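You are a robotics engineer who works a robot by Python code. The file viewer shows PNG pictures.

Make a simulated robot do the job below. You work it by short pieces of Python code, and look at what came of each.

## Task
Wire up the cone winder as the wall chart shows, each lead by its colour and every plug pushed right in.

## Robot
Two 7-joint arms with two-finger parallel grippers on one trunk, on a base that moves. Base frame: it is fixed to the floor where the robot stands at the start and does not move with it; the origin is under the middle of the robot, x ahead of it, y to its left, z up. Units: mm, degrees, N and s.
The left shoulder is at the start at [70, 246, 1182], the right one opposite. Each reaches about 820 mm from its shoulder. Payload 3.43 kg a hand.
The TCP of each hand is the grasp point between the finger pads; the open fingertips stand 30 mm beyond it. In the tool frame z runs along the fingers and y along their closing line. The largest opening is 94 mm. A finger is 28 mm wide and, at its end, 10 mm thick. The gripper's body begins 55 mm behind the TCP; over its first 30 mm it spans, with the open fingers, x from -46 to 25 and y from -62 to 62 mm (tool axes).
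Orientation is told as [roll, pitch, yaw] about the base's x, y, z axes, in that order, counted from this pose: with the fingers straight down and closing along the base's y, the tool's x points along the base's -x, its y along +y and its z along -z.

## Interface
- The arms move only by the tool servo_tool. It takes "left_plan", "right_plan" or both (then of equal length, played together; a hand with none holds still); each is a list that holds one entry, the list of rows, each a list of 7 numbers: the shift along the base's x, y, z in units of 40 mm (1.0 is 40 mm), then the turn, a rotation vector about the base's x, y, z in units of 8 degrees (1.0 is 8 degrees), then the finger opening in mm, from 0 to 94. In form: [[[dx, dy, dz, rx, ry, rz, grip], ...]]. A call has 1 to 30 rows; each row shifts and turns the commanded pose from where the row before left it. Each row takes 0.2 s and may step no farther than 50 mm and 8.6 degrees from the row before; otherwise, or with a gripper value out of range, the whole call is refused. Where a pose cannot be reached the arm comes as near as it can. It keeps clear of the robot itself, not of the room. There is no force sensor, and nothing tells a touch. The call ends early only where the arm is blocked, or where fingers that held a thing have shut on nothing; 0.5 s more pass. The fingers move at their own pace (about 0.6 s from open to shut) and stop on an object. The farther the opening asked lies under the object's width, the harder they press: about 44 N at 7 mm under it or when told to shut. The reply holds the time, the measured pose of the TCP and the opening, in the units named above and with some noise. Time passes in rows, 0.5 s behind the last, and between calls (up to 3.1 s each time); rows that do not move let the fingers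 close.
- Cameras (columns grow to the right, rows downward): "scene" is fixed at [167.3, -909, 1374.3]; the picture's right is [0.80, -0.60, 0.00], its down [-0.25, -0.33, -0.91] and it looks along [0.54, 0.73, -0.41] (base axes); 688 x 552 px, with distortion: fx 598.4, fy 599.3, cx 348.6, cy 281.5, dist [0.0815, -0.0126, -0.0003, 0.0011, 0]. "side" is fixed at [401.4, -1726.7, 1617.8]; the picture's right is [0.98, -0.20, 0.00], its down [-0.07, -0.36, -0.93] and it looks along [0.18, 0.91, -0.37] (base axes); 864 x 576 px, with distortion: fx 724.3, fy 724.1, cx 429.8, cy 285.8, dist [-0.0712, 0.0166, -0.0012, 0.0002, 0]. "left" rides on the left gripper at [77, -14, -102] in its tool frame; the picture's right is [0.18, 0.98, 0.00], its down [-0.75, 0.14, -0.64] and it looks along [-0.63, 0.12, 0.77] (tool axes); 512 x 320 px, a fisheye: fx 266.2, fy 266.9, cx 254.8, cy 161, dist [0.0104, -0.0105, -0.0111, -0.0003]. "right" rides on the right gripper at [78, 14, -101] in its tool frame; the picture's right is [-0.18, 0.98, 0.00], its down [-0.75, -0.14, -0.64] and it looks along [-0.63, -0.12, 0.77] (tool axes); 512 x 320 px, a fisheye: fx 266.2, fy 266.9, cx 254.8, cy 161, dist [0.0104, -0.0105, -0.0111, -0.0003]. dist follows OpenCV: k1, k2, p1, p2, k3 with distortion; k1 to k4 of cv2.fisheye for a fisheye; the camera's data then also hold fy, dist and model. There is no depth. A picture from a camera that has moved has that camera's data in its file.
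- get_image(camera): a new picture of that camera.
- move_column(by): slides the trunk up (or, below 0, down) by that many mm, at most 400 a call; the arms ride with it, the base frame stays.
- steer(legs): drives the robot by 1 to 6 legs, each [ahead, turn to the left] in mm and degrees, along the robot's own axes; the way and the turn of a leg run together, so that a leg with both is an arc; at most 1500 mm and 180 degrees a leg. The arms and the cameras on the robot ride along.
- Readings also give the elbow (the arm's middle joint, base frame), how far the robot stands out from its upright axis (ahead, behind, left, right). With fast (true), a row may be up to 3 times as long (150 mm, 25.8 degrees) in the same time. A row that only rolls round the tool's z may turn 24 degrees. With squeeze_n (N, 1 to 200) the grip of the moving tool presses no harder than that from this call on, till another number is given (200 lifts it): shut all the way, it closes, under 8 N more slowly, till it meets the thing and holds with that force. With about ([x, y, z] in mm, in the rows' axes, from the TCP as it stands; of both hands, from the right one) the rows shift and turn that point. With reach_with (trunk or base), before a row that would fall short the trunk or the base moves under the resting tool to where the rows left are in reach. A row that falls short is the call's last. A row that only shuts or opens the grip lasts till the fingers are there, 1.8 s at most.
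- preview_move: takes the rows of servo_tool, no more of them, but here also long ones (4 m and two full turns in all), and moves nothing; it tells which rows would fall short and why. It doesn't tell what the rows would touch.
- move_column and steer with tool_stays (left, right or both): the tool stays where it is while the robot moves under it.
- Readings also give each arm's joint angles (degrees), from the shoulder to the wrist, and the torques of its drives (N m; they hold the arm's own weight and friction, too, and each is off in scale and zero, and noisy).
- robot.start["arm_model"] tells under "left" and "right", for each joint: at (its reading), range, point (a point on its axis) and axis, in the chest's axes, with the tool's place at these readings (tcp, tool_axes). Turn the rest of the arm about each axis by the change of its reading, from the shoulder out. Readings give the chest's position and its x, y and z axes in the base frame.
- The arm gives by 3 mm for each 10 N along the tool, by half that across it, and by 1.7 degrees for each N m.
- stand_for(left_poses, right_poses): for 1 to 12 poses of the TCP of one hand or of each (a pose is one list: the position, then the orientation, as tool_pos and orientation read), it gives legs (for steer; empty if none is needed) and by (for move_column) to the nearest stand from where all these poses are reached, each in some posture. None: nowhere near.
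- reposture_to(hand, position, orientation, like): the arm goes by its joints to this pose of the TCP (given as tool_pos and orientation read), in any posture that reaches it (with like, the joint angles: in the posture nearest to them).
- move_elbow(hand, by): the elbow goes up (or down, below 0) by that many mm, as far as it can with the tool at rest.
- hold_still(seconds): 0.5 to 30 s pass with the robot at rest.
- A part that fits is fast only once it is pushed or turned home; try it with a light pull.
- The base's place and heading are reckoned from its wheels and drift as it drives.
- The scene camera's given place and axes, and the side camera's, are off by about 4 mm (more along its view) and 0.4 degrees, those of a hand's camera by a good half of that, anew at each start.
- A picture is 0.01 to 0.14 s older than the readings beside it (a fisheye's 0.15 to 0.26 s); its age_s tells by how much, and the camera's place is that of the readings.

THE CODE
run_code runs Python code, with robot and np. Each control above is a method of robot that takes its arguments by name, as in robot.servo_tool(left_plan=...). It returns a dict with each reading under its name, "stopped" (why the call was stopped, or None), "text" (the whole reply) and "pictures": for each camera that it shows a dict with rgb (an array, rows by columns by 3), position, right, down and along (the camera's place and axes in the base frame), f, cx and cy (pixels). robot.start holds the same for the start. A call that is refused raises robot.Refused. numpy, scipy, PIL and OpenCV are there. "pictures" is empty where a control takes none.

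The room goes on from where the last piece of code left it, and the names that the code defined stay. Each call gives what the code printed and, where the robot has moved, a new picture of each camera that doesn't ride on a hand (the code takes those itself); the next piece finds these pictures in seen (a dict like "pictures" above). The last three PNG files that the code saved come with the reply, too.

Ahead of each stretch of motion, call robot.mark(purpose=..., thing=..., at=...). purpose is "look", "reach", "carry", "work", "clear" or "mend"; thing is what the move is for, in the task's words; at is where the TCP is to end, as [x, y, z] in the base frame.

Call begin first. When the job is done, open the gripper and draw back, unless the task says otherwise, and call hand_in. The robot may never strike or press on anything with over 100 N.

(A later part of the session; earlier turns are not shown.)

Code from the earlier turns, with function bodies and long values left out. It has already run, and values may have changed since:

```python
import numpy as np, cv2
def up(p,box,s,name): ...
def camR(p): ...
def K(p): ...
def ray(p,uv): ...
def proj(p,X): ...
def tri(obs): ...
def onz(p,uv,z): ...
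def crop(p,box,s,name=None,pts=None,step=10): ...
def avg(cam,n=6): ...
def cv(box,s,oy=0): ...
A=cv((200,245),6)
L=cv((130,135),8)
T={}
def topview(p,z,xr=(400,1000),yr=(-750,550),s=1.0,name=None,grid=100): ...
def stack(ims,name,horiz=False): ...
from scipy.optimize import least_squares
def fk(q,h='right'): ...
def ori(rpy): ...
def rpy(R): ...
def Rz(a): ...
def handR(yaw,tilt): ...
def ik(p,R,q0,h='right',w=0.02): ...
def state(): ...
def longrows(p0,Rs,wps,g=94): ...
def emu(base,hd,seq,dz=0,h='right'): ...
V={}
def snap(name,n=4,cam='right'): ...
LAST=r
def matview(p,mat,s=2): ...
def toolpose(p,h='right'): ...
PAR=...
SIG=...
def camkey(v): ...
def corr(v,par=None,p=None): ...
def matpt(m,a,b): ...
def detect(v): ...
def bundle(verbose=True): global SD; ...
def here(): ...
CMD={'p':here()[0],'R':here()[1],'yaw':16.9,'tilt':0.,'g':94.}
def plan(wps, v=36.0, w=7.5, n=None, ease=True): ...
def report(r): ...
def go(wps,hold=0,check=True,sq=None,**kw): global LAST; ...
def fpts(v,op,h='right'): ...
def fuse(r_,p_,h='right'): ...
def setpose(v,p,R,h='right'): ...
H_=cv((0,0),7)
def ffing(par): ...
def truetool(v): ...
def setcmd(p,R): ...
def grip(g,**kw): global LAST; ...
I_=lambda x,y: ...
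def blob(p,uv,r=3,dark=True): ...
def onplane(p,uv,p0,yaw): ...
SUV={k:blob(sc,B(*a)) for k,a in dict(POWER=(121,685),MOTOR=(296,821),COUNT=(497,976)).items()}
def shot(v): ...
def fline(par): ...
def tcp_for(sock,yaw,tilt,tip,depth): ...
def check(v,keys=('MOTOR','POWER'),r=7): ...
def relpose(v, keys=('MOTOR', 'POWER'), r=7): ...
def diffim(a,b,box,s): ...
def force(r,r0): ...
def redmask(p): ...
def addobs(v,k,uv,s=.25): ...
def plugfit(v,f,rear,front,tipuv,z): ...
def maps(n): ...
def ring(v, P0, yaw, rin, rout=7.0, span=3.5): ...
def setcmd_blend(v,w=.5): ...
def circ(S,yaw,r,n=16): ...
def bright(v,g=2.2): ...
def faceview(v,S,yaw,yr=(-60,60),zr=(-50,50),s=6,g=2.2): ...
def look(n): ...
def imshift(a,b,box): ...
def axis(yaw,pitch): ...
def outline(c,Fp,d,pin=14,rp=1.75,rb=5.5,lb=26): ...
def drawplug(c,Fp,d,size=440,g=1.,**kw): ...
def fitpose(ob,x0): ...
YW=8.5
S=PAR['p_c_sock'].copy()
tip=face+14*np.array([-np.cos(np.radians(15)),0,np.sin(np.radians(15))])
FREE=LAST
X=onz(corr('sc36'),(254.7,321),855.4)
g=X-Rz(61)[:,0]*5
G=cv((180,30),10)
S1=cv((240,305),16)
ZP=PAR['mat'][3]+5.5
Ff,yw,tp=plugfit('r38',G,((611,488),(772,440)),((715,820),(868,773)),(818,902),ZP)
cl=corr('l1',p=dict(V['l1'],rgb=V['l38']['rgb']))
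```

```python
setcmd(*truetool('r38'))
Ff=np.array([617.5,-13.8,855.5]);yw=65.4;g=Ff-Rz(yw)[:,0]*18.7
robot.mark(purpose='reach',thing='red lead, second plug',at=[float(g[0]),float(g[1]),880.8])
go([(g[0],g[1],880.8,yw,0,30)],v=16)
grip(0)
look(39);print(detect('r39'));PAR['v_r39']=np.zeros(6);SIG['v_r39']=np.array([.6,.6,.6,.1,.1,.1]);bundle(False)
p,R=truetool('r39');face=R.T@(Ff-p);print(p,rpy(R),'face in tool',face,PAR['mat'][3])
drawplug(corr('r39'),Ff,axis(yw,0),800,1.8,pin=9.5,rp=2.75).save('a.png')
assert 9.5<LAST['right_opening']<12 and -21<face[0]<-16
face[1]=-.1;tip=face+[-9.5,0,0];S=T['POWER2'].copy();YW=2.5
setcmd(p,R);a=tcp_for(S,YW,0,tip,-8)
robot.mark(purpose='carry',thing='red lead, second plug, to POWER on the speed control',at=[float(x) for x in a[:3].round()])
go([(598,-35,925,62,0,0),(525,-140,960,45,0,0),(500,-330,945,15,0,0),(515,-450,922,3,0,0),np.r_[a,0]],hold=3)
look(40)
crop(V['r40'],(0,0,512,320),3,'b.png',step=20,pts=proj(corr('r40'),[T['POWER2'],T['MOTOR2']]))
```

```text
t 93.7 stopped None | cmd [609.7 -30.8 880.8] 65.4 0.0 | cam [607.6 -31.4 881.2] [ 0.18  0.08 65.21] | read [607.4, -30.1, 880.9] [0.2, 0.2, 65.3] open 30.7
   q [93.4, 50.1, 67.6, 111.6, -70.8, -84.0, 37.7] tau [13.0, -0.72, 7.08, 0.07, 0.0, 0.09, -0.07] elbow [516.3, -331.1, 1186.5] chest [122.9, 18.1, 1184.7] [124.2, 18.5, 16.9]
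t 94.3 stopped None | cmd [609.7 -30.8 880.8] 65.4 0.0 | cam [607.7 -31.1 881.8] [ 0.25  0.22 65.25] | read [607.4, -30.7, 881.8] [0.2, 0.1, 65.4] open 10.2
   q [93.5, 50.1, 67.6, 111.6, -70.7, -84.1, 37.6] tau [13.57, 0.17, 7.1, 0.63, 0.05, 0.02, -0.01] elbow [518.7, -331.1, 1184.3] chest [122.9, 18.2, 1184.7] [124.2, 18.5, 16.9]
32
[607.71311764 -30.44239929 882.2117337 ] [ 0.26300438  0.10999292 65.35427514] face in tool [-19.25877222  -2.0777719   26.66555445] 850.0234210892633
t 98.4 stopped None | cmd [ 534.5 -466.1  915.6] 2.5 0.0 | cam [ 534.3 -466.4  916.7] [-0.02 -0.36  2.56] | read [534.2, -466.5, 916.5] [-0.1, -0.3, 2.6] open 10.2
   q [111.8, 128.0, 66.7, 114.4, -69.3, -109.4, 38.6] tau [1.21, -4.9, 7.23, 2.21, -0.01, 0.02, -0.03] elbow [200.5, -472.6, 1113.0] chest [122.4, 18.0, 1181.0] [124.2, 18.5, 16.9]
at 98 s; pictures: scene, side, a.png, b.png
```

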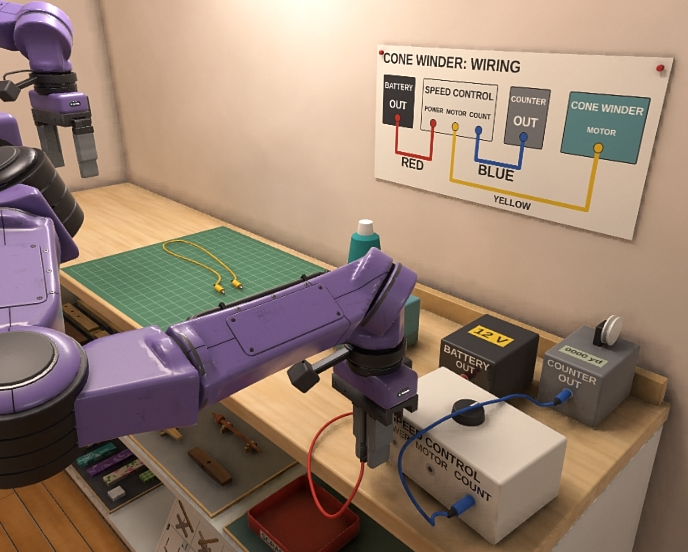

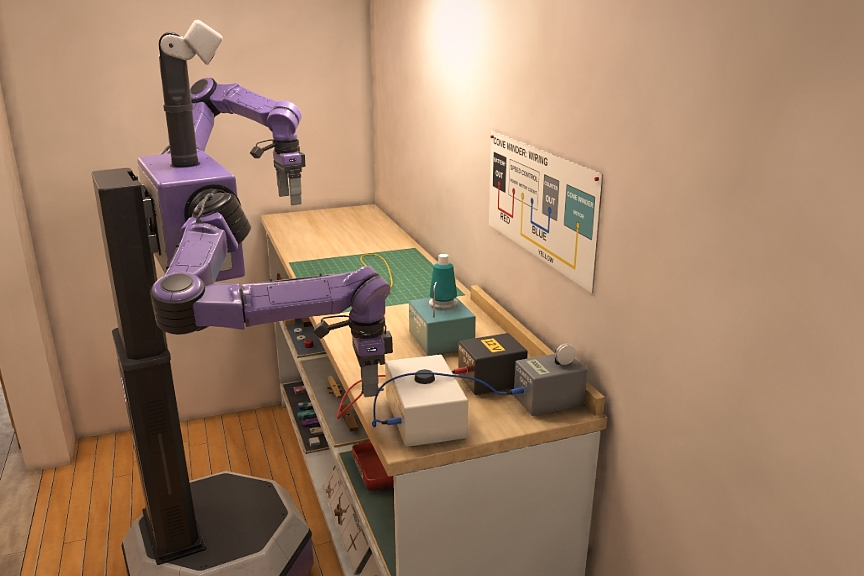

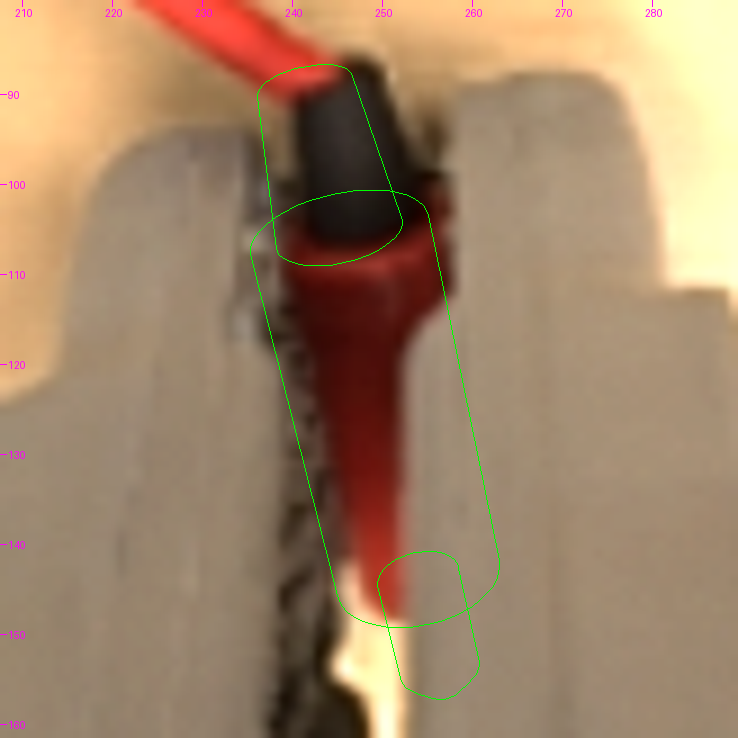

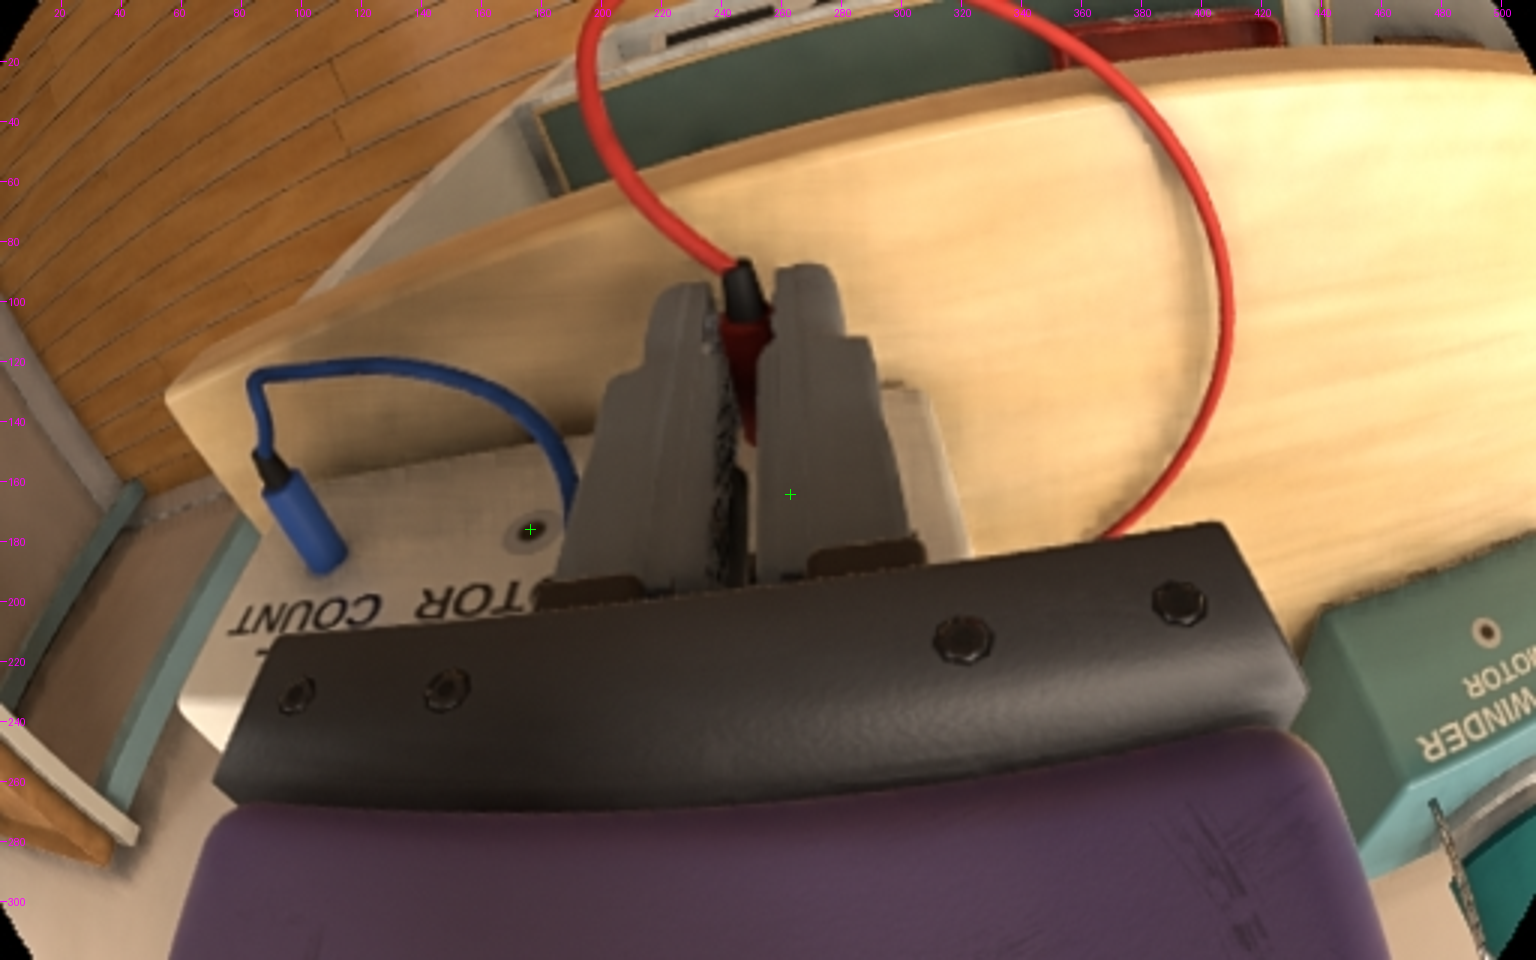

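```python
def locate(v,marks,sig=.8):
    c=corr(v);bs=[]
    for X,yaw,rin in marks:
        u,q=ring(v,X,yaw,rin,7.7);bs.append(u);print('pred',proj(c,X)[0].round(1),'seen',np.round(u,1),q)
    def f(d):
        q=dict(c);q['position']=c['position']+d
        return np.r_[((proj(q,[m[0] for m in marks])-bs)/.35).ravel(),d/sig]
    d=least_squares(f,np.zeros(3)).x;p,R=truetool(v);print('shift',d.round(2));return p+d,R,dict(c,position=c['position']+d)
face=np.array([-18.6,0.1,26.7]);tip=face+[-9.5,0,0]
p,R,c=locate('r40',[(T['MOTOR2'],2.5,3.2),(PAR['p_w_sock'],7.7,3.2)]);print('tip rel',Rz(YW).T@(p+R@tip-S))
kw=dict(pin=9.5,rp=2.75)
stack([drawplug(c,p+R@face,-R[:,0],640,1.8,**kw),crop(bright('sd40',1.2),(360,380,395,410),20,pts=proj(corr('sd40'),[S,p+R@tip,p+R@face,p+R@(face+[36,0,0])]))],'a.png',True)
stack([faceview('r5',PAR['p_POWER'],2,g=1.2),faceview(c,S,YW,g=1.2)],'b.png',True)
```

```text
pred [176.4 176. ] seen [176.1 176.9] 0.82
pred [494.9 210.1] seen [495.2 210.3] 0.97
shift [-0.05  0.03 -0.66]
tip rel [-9.03736408 -0.2794628   0.28300231]
at 98 s; pictures: a.png, b.png
```

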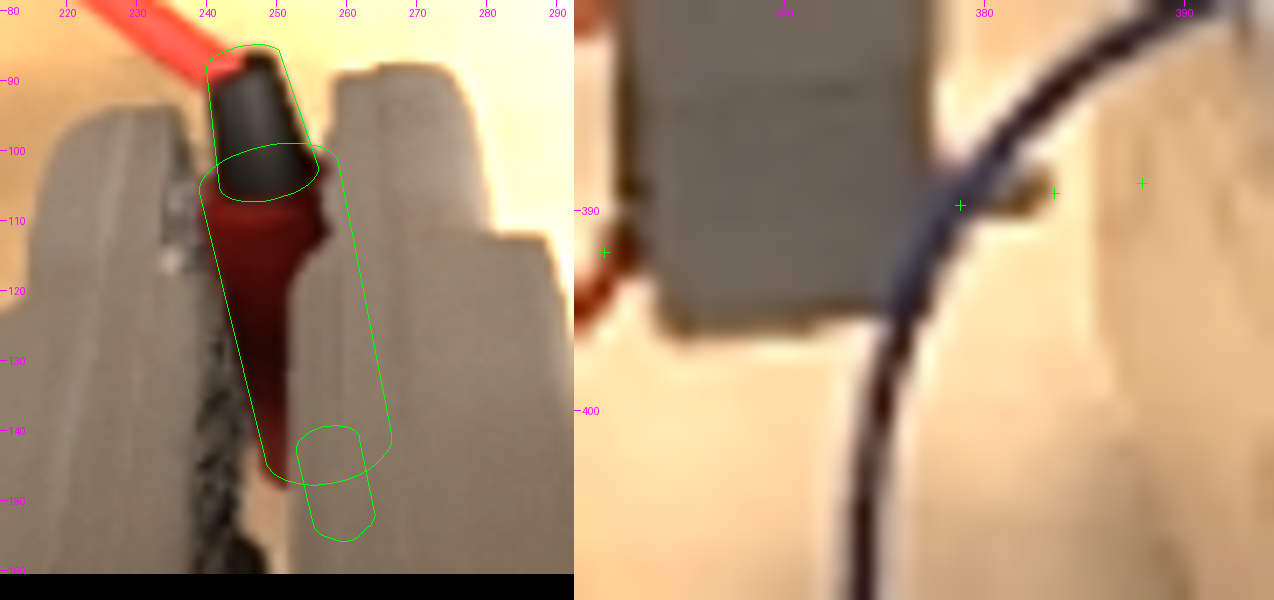

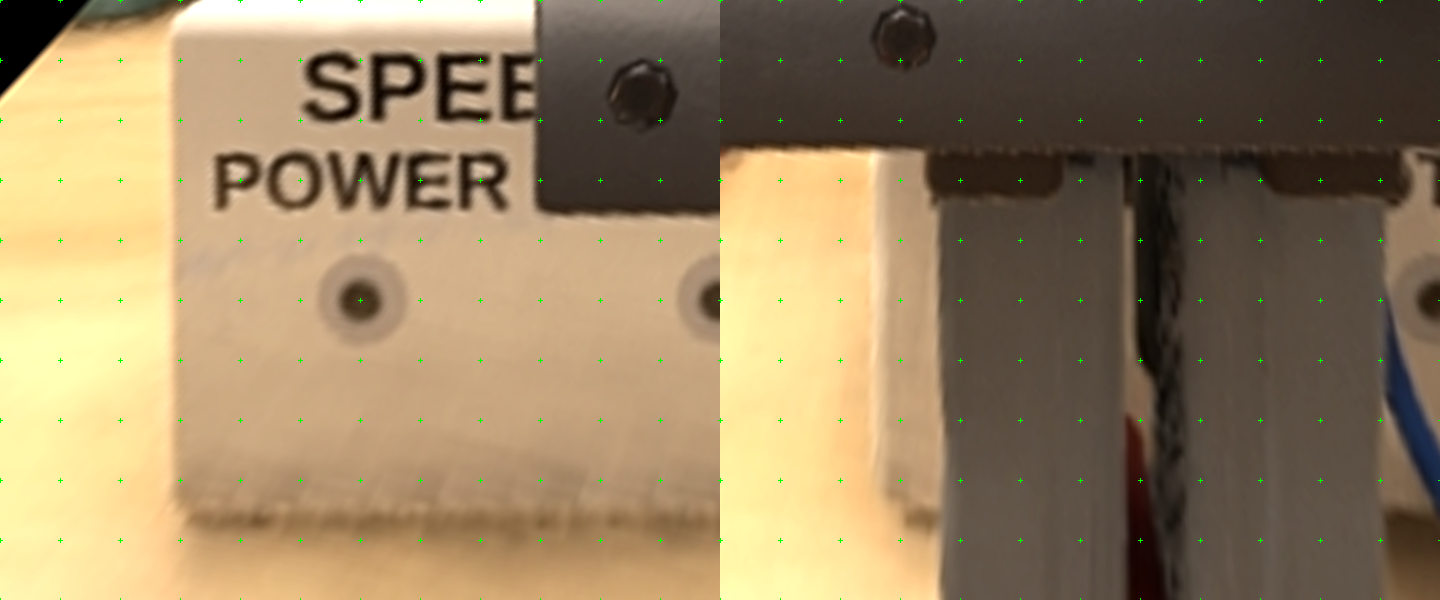

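```python
setcmd(p,R);FREE=LAST
robot.mark(purpose='work',thing='red plug into POWER on the speed control',at=[float(x) for x in tcp_for(S,YW,0,tip,9.5)[:3].round()])
go([np.r_[tcp_for(S,YW,0,tip,-4),0],np.r_[tcp_for(S,YW,0,tip,8),0]],v=3,hold=2);force(LAST,FREE)
look(41);imshift('sc40','sc41',(436,360,470,385));imshift('sc40','sc41',(540,425,575,500))
p,R,c=locate('r41',[(T['MOTOR2'],2.5,3.2),(PAR['p_w_sock'],7.7,3.2)]);print('tip rel',Rz(YW).T@(p+R@tip-S))
stack([drawplug(c,p+R@face,-R[:,0],640,1.8,**kw),crop(bright('sd41',1.2),(360,380,395,410),20,pts=proj(corr('sd40'),[S]))],'a.png',True)
```

```text
t 100.7 stopped None | cmd [ 551.1 -465.5  915.7] 2.5 0.0 | cam [ 549.4 -466.1  914.5] [0.22 0.4  2.55] | read [548.6, -465.6, 914.7] [0.3, 0.5, 2.7] open 10.2
   q [112.0, 123.9, 65.4, 111.2, -68.2, -108.6, 39.1] tau [3.72, -7.63, 7.96, 1.51, -0.39, 1.11, -0.04] elbow [218.8, -476.4, 1118.9] chest [121.0, 17.5, 1181.3] [124.2, 18.4, 16.8]
force by hand (along, left, up) [ 8.7 -1.1 -3. ]
sc40 -> sc41 px 0.0 0.0 q 1.0
sc40 -> sc41 px 0.0 0.0 q 1.0
pred [167.3 162.7] seen [166.3 163.1] 0.64
pred [500.2 203.6] seen [499.7 203.6] 0.97
shift [-0.13  0.75 -0.02]
tip rel [ 5.1902085   0.75077541 -1.23819734]
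at 101 s; pictures: scene, side, a.png
```

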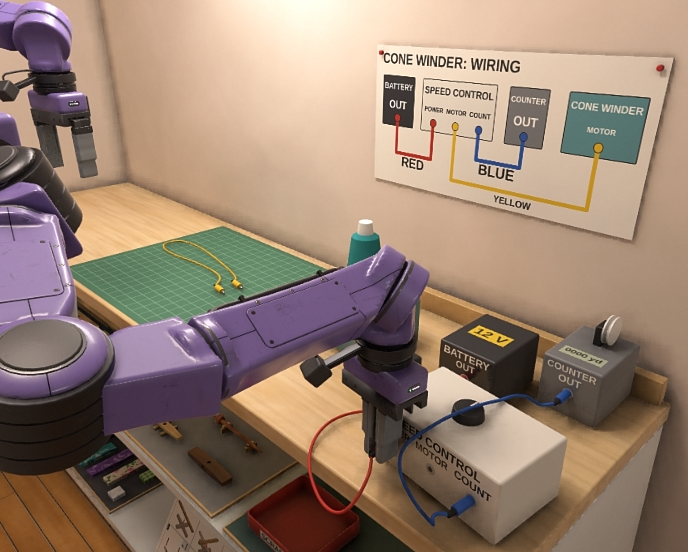

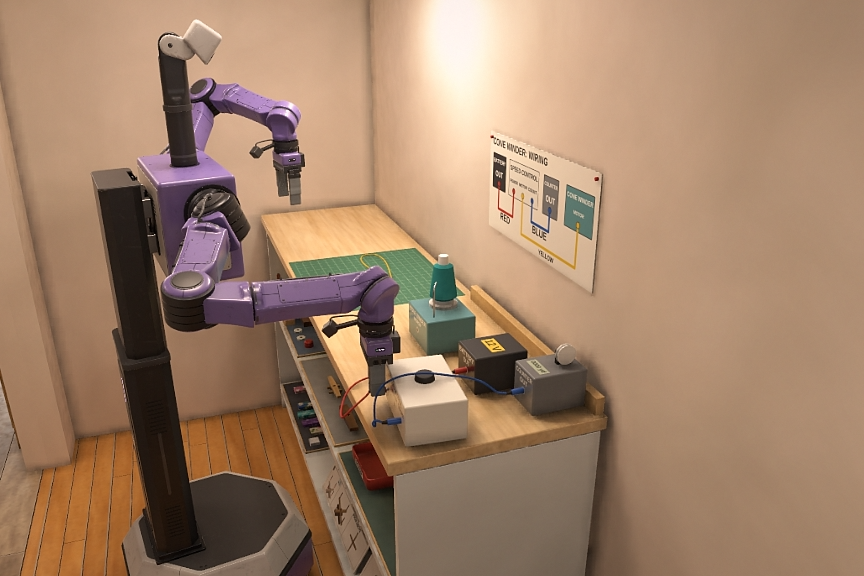

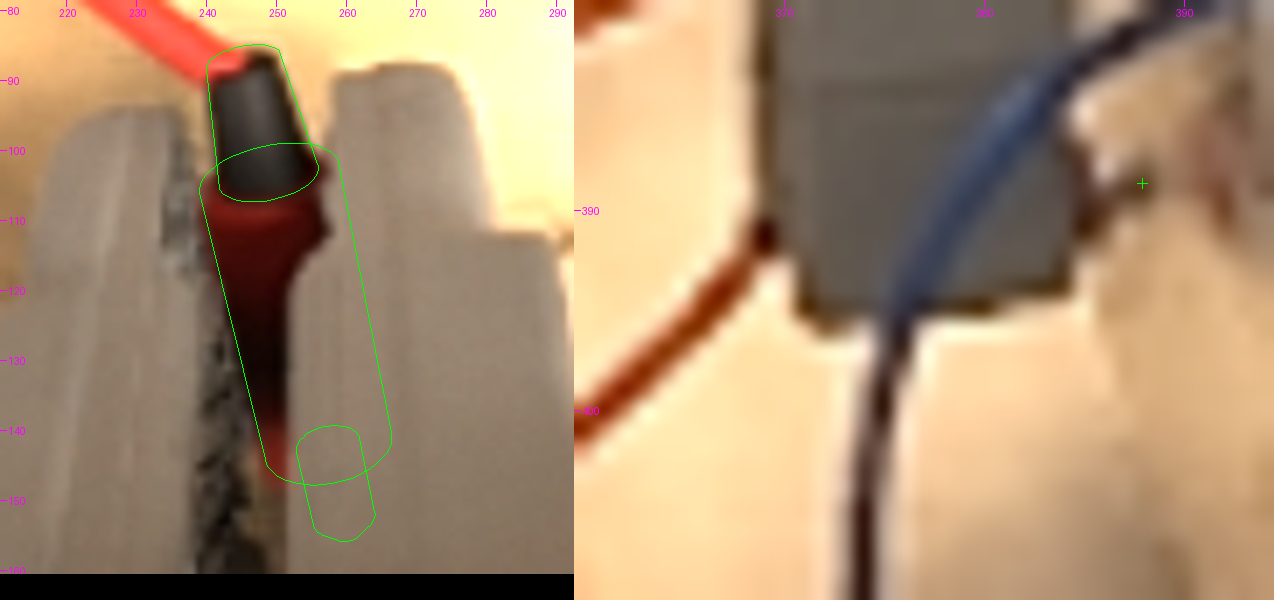

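```python
go([np.r_[tcp_for(S,YW,0,tip,15),0]],v=2.5,hold=2);force(LAST,FREE)
look(42);imshift('sc40','sc42',(436,360,470,385));imshift('sc40','sc42',(540,425,575,500))
p,R,c=locate('r42',[(T['MOTOR2'],2.5,3.2),(PAR['p_w_sock'],7.7,3.2)]);print('tip rel',Rz(YW).T@(p+R@tip-S))
stack([drawplug(c,p+R@face,-R[:,0],640,1.8,**kw),crop(bright('sd42',1.2),(360,380,395,410),20,pts=proj(corr('sd40'),[S]))],'a.png',True)
```

```text
t 102.1 stopped None | cmd [ 558.1 -465.2  915.7] 2.5 0.0 | cam [ 556.6 -464.1  915.8] [0.36 0.71 2.48] | read [555.1, -463.6, 915.8] [0.4, 0.8, 2.6] open 10.2
   q [112.1, 122.2, 65.0, 109.9, -67.8, -108.3, 39.4] tau [4.89, -7.79, 8.73, 1.08, -0.76, 1.63, -0.07] elbow [221.8, -481.2, 1122.7] chest [120.8, 17.8, 1181.3] [124.2, 18.4, 16.9]
force by hand (along, left, up) [13.4 -2.3 -4.3]
sc40 -> sc42 px 0.1999999999999993 -0.40000000000000036 q 0.98
sc40 -> sc42 px 0.3000000000000007 0.09999999999999964 q 1.0
pred [161.9 154.2] seen [163.4 156.9] 0.67
pred [501.8 199.2] seen [501.9 200.2] 0.97
shift [-1.42 -0.66 -0.73]
tip rel [10.66341823  0.75633112 -1.18501569]
at 102 s; pictures: scene, side, a.png
```

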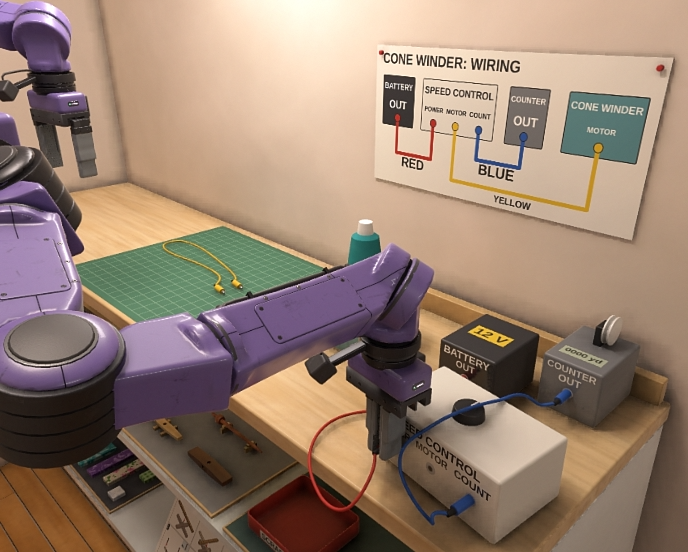

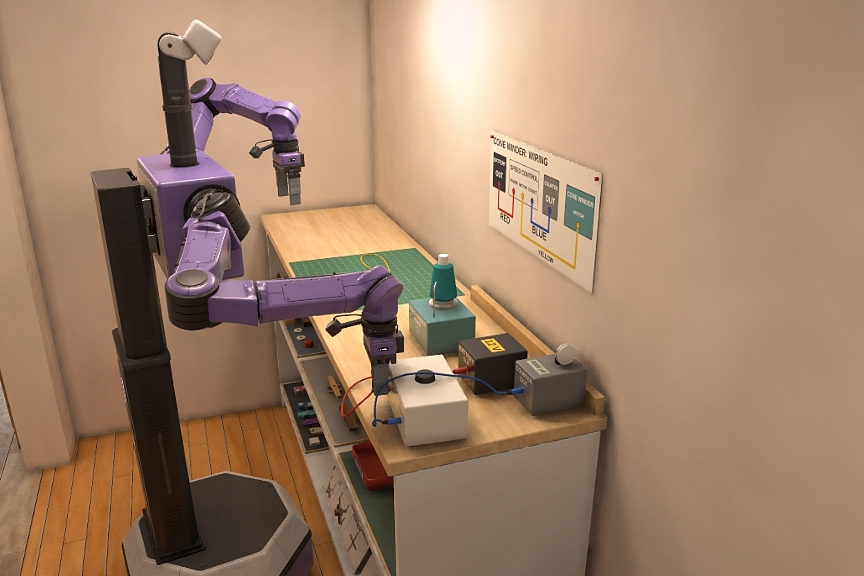

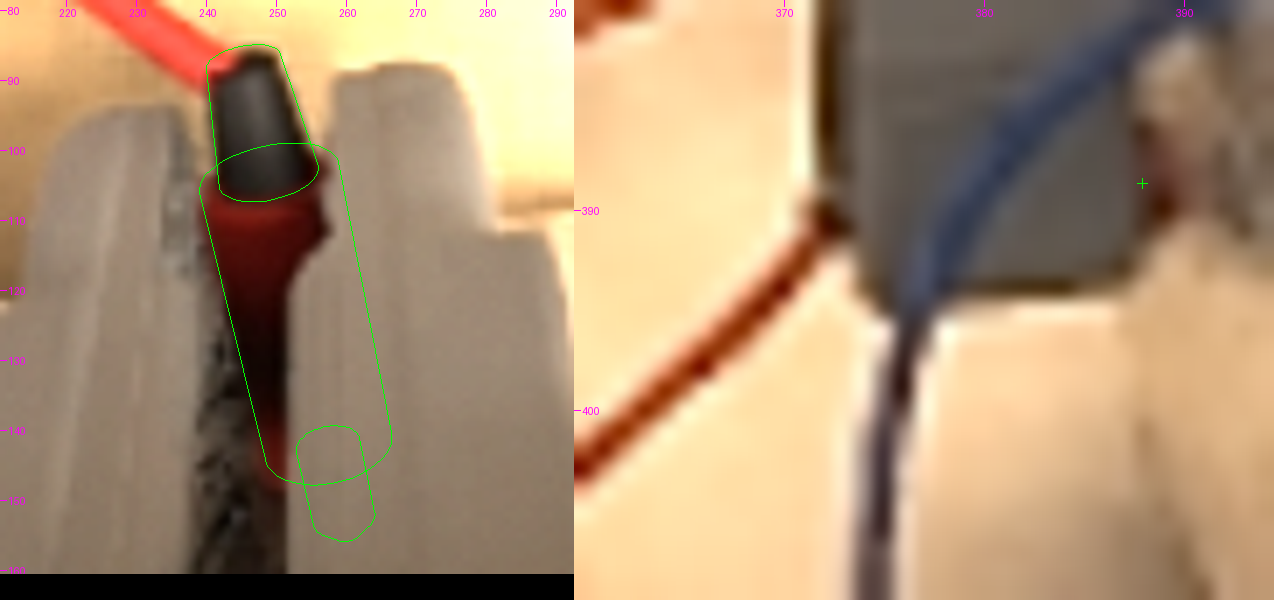

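```python
go([np.r_[tcp_for(S,YW,0,tip,8.2),0]],v=3.5,hold=2);force(LAST,FREE)
look(43);imshift('r42','r43',(295,100,325,150));imshift('r42','r43',(110,172,165,198));imshift('sc42','sc43',(436,360,470,385))
stack([crop(bright('r42',1.4),(90,80,345,200),3),crop(bright('r43',1.4),(90,80,345,200),3)],'a.png',True)
# the blue arch in 3-D
from scipy.ndimage import distance_transform_edt
def bluemask(p):
    a=p['rgb'].astype(float);return (a[...,2]>a[...,0]*1.15)
cs=[corr('sc38'),corr('sd38'),corr('r40')]
dts=[distance_transform_edt(~bluemask(c)) for c in cs]
W=cv((375,385),6)
for a in [(300,785),(240,700),(185,600),(150,500),(155,410),(200,340),(280,283),(380,218),(500,163),(640,118)]:
    o,d=ray(cs[0],W(*a));zs=np.arange(865,990,.5);X=o+d*((zs-o[2])/d[2])[:,None];res=[]
    for c,dt in zip(cs[1:],dts[1:]):
        uv=proj(c,X).astype(np.float32);e=cv2.remap(dt.astype(np.float32),uv[None,:,0],uv[None,:,1],cv2.INTER_LINEAR,borderValue=99)[0];k=e<e.min()+.2;res.append((X[k].mean(0).round(0),round(float(e.min()),1)))
    print(a,res)
```

```text
t 103.2 stopped None | cmd [ 551.3 -465.5  915.7] 2.5 0.0 | cam [ 555.8 -465.2  914.1] [-0.12 -0.02  2.49] | read [554.8, -463.4, 915.5] [0.0, 0.0, 2.5] open 10.2
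   q [112.0, 123.4, 65.4, 111.1, -68.8, -107.8, 39.3] tau [1.13, -3.89, 5.98, 2.01, 0.19, -0.24, -0.09] elbow [218.1, -479.3, 1117.5] chest [123.5, 17.2, 1182.2] [124.4, 18.5, 16.9]
force by hand (along, left, up) [-2.2  0.8 -1.5]
r42 -> r43 px -0.09999999999999964 -0.20000000000000018 q 0.98
r42 -> r43 px -0.09999999999999964 -0.5999999999999996 q 0.97
sc42 -> sc43 px 0.0 -0.09999999999999964 q 1.0
(300, 785) [(array([ 529., -564.,  877.]), 0.0), (array([ 531., -562.,  875.]), 0.0)]
(240, 700) [(array([ 540., -537.,  870.]), 2.5), (array([ 527., -550.,  888.]), 0.0)]
(185, 600) [(array([ 549., -511.,  869.]), 10.1), (array([ 533., -528.,  891.]), 0.0)]
(150, 500) [(array([ 565., -483.,  865.]), 15.2), (array([ 534., -517.,  905.]), 0.0)]
(155, 410) [(array([ 559., -490.,  896.]), 14.2), (array([ 527., -524.,  934.]), 0.0)]
(200, 340) [(array([ 566., -494.,  912.]), 6.6), (array([ 533., -529.,  951.]), 14.6)]
(280, 283) [(array([ 570., -511.,  935.]), 0.4), (array([ 549., -532.,  958.]), 49.3)]
(380, 218) [(array([ 587., -520.,  948.]), 1.2), (array([ 546., -558.,  990.]), 58.2)]
(500, 163) [(array([ 617., -522.,  948.]), 0.0), (array([ 574., -559.,  990.]), 84.9)]
(640, 118) [(array([ 647., -530.,  952.]), 0.0), (array([ 611., -558.,  983.]), 99.0)]
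at 103 s; pictures: scene, side, a.png
```

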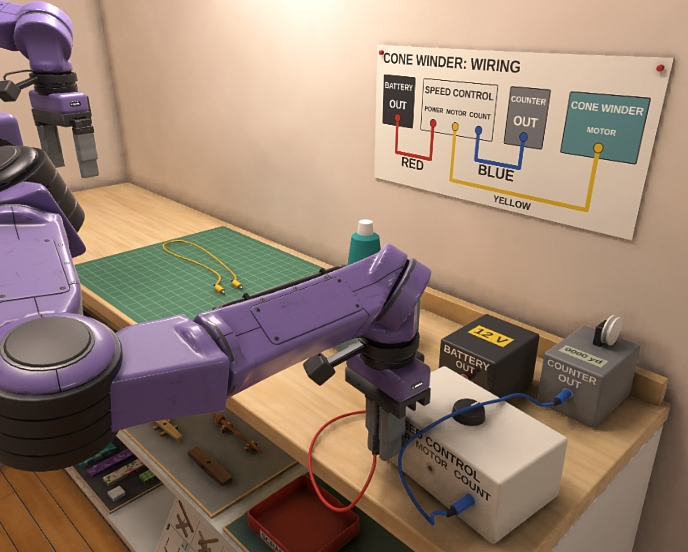

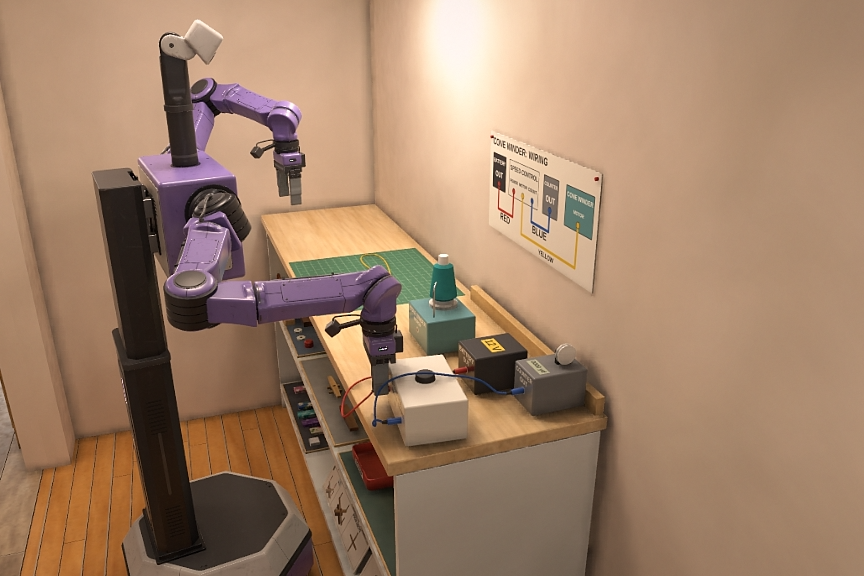

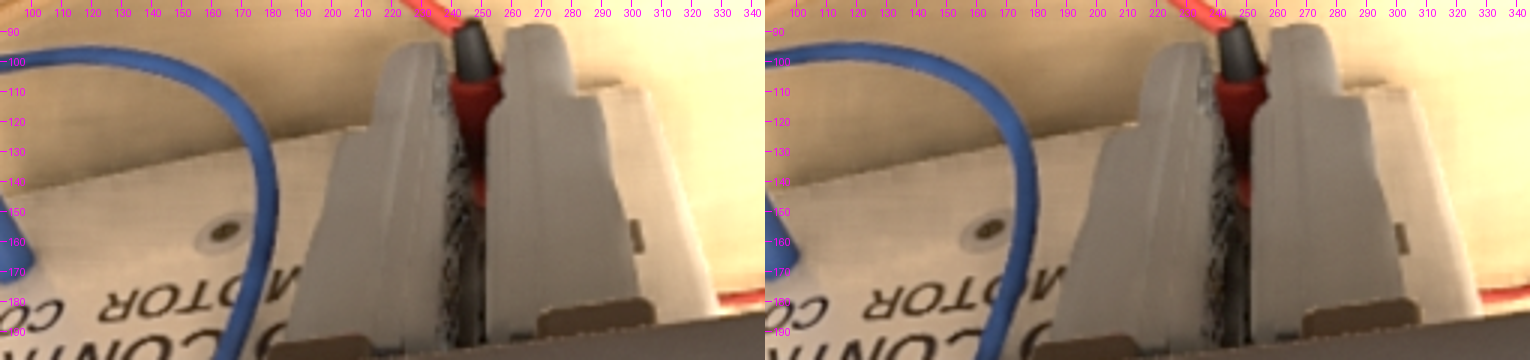

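```python
x=fitpose([(corr('r2'),0,H_(561,595),.7),(corr('r2'),-26,H_(413,636),.7),(corr('r2'),9.5,H_(612,590),1.2),(corr('l0'),0,L(787,330),.5),(corr('l0'),-26,L(903,340),.5),(corr('sc0'),0,A(136,278),.5)],[618,126,855,-95,0]);Y1=x
g=x[:3]-Rz(x[3])[:,0]*21
for t in (4,7,10):
    w=[(549,-465,965,2.5,0,28),(545,-330,1010,-15,0,30),(590,-40,1000,-70,t/2,30),(g[0],g[1],922,x[3],t,30),(g[0],g[1],882,x[3],t,30)]
    print(t,robot.preview_move(right_plan=[longrows(CMD['p'],CMD['R'],[(np.array(q[:3]),handR(q[3],q[4])) for q in w],30)])['text'])
stack([drawplug(c,x[:3],axis(x[3],0),380,**kw) for c in (corr('r2'),corr('sc43'),corr('sd43'),corr('l0'))],'a.png',True)
```

```text
[620.  126.4 855.9 -89.4   1.7] [-0.8  0.5  0.3 -0.1  0.3 -0.9  1.1 -0.2 -1.5  0.2 -0.4  0.2]
4 every row is in reach
7 every row is in reach
10 every row is in reach
at 103 s; pictures: scene, side, a.png
```

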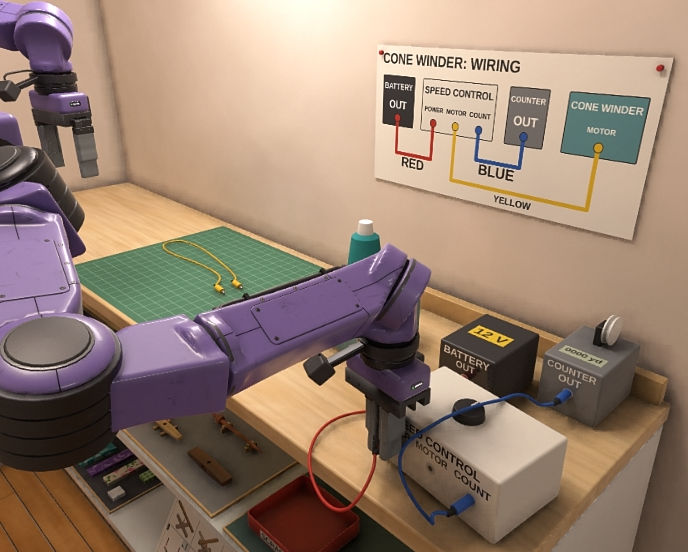

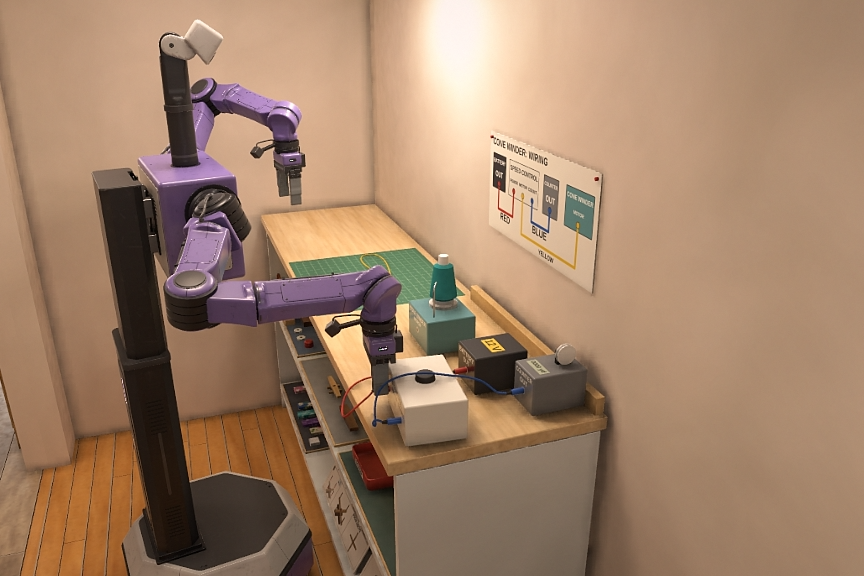

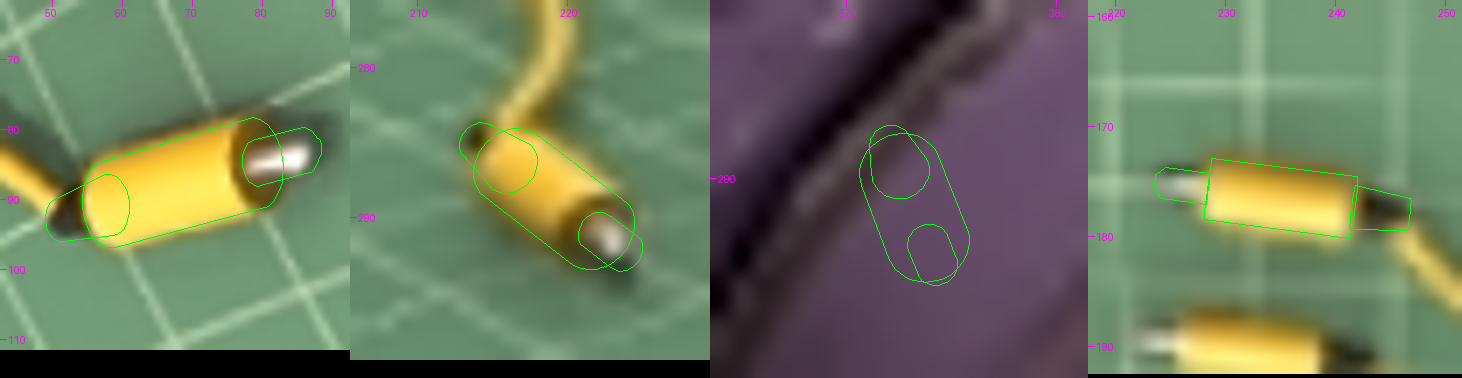

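```python
robot.mark(purpose='clear',thing='red plug in POWER',at=[549,-465,965])
go([np.r_[tcp_for(S,YW,0,tip,9.5),26]],n=1,check=False)
shot('r44')
robot.mark(purpose='reach',thing='yellow lead, first plug',at=[float(g[0]),float(g[1]),882.])
go([(549,-464,960,2,0,26),(548,-330,1005,-18,1,30),(590,-40,995,-72,4,30),(g[0]-2,g[1]-20,945,-88,6,30),(g[0],g[1],920,-89.4,6,30)],hold=3)
look(45);print(detect('r45'));PAR['v_r45']=np.zeros(6);SIG['v_r45']=np.array([.6,.6,.6,.1,.1,.1]);bundle(False);print(PAR['v_r45'],PAR['mat'],PAR['cam_r'])
stack([crop(bright('r44',1.6),(215,75,295,175),7),crop(V['r45'],(0,0,512,320),2,step=20)],'a.png',True)
crop(V['r45'],(180,30,320,130),10,'b.png')
crop(V['sc45'],(300,385,505,535),6,'c.png')
```

```text
t 104.3 stopped None | cmd [ 552.6 -465.5  915.7] 2.5 0.0 | cam [ 553.6 -466.4  913.7] [0.27 0.38 2.44] | read [554.0, -465.5, 914.4] [0.3, 0.4, 2.4] open 26.4
   q [112.0, 123.1, 65.2, 110.6, -68.4, -107.9, 39.0] tau [2.08, -5.79, 7.32, 1.63, 0.06, -0.03, -0.01] elbow [222.8, -479.0, 1121.6] chest [123.3, 17.0, 1182.2] [124.2, 18.4, 16.8]
t 109.7 stopped None | cmd [619.7 147.4 920. ] -89.4 6.0 | cam [618.6 147.  918. ] [  0.13  -5.6  -89.59] | read [619.1, 148.3, 918.5] [0.2, -5.5, -89.5] open 29.4
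   q [122.8, -10.4, 30.6, 80.5, -14.7, -61.4, 170.3] tau [15.26, 4.24, 2.46, -6.23, 0.01, -0.1, -0.05] elbow [483.6, -60.2, 1312.9] chest [123.2, 17.3, 1182.2] [124.2, 18.5, 16.9]
53
[ 0.12045699  0.01239251 -0.43129639 -0.00559065 -0.00434675  0.00868509] [467.34069113  35.30308948   8.16472208 850.1943217   24.14121394
  25.32667997] [ 2.56951866  4.46969848  2.6863778  -0.11777243  0.03909894  0.14467029]
at 110 s; pictures: scene, side, a.png, b.png, c.png
```

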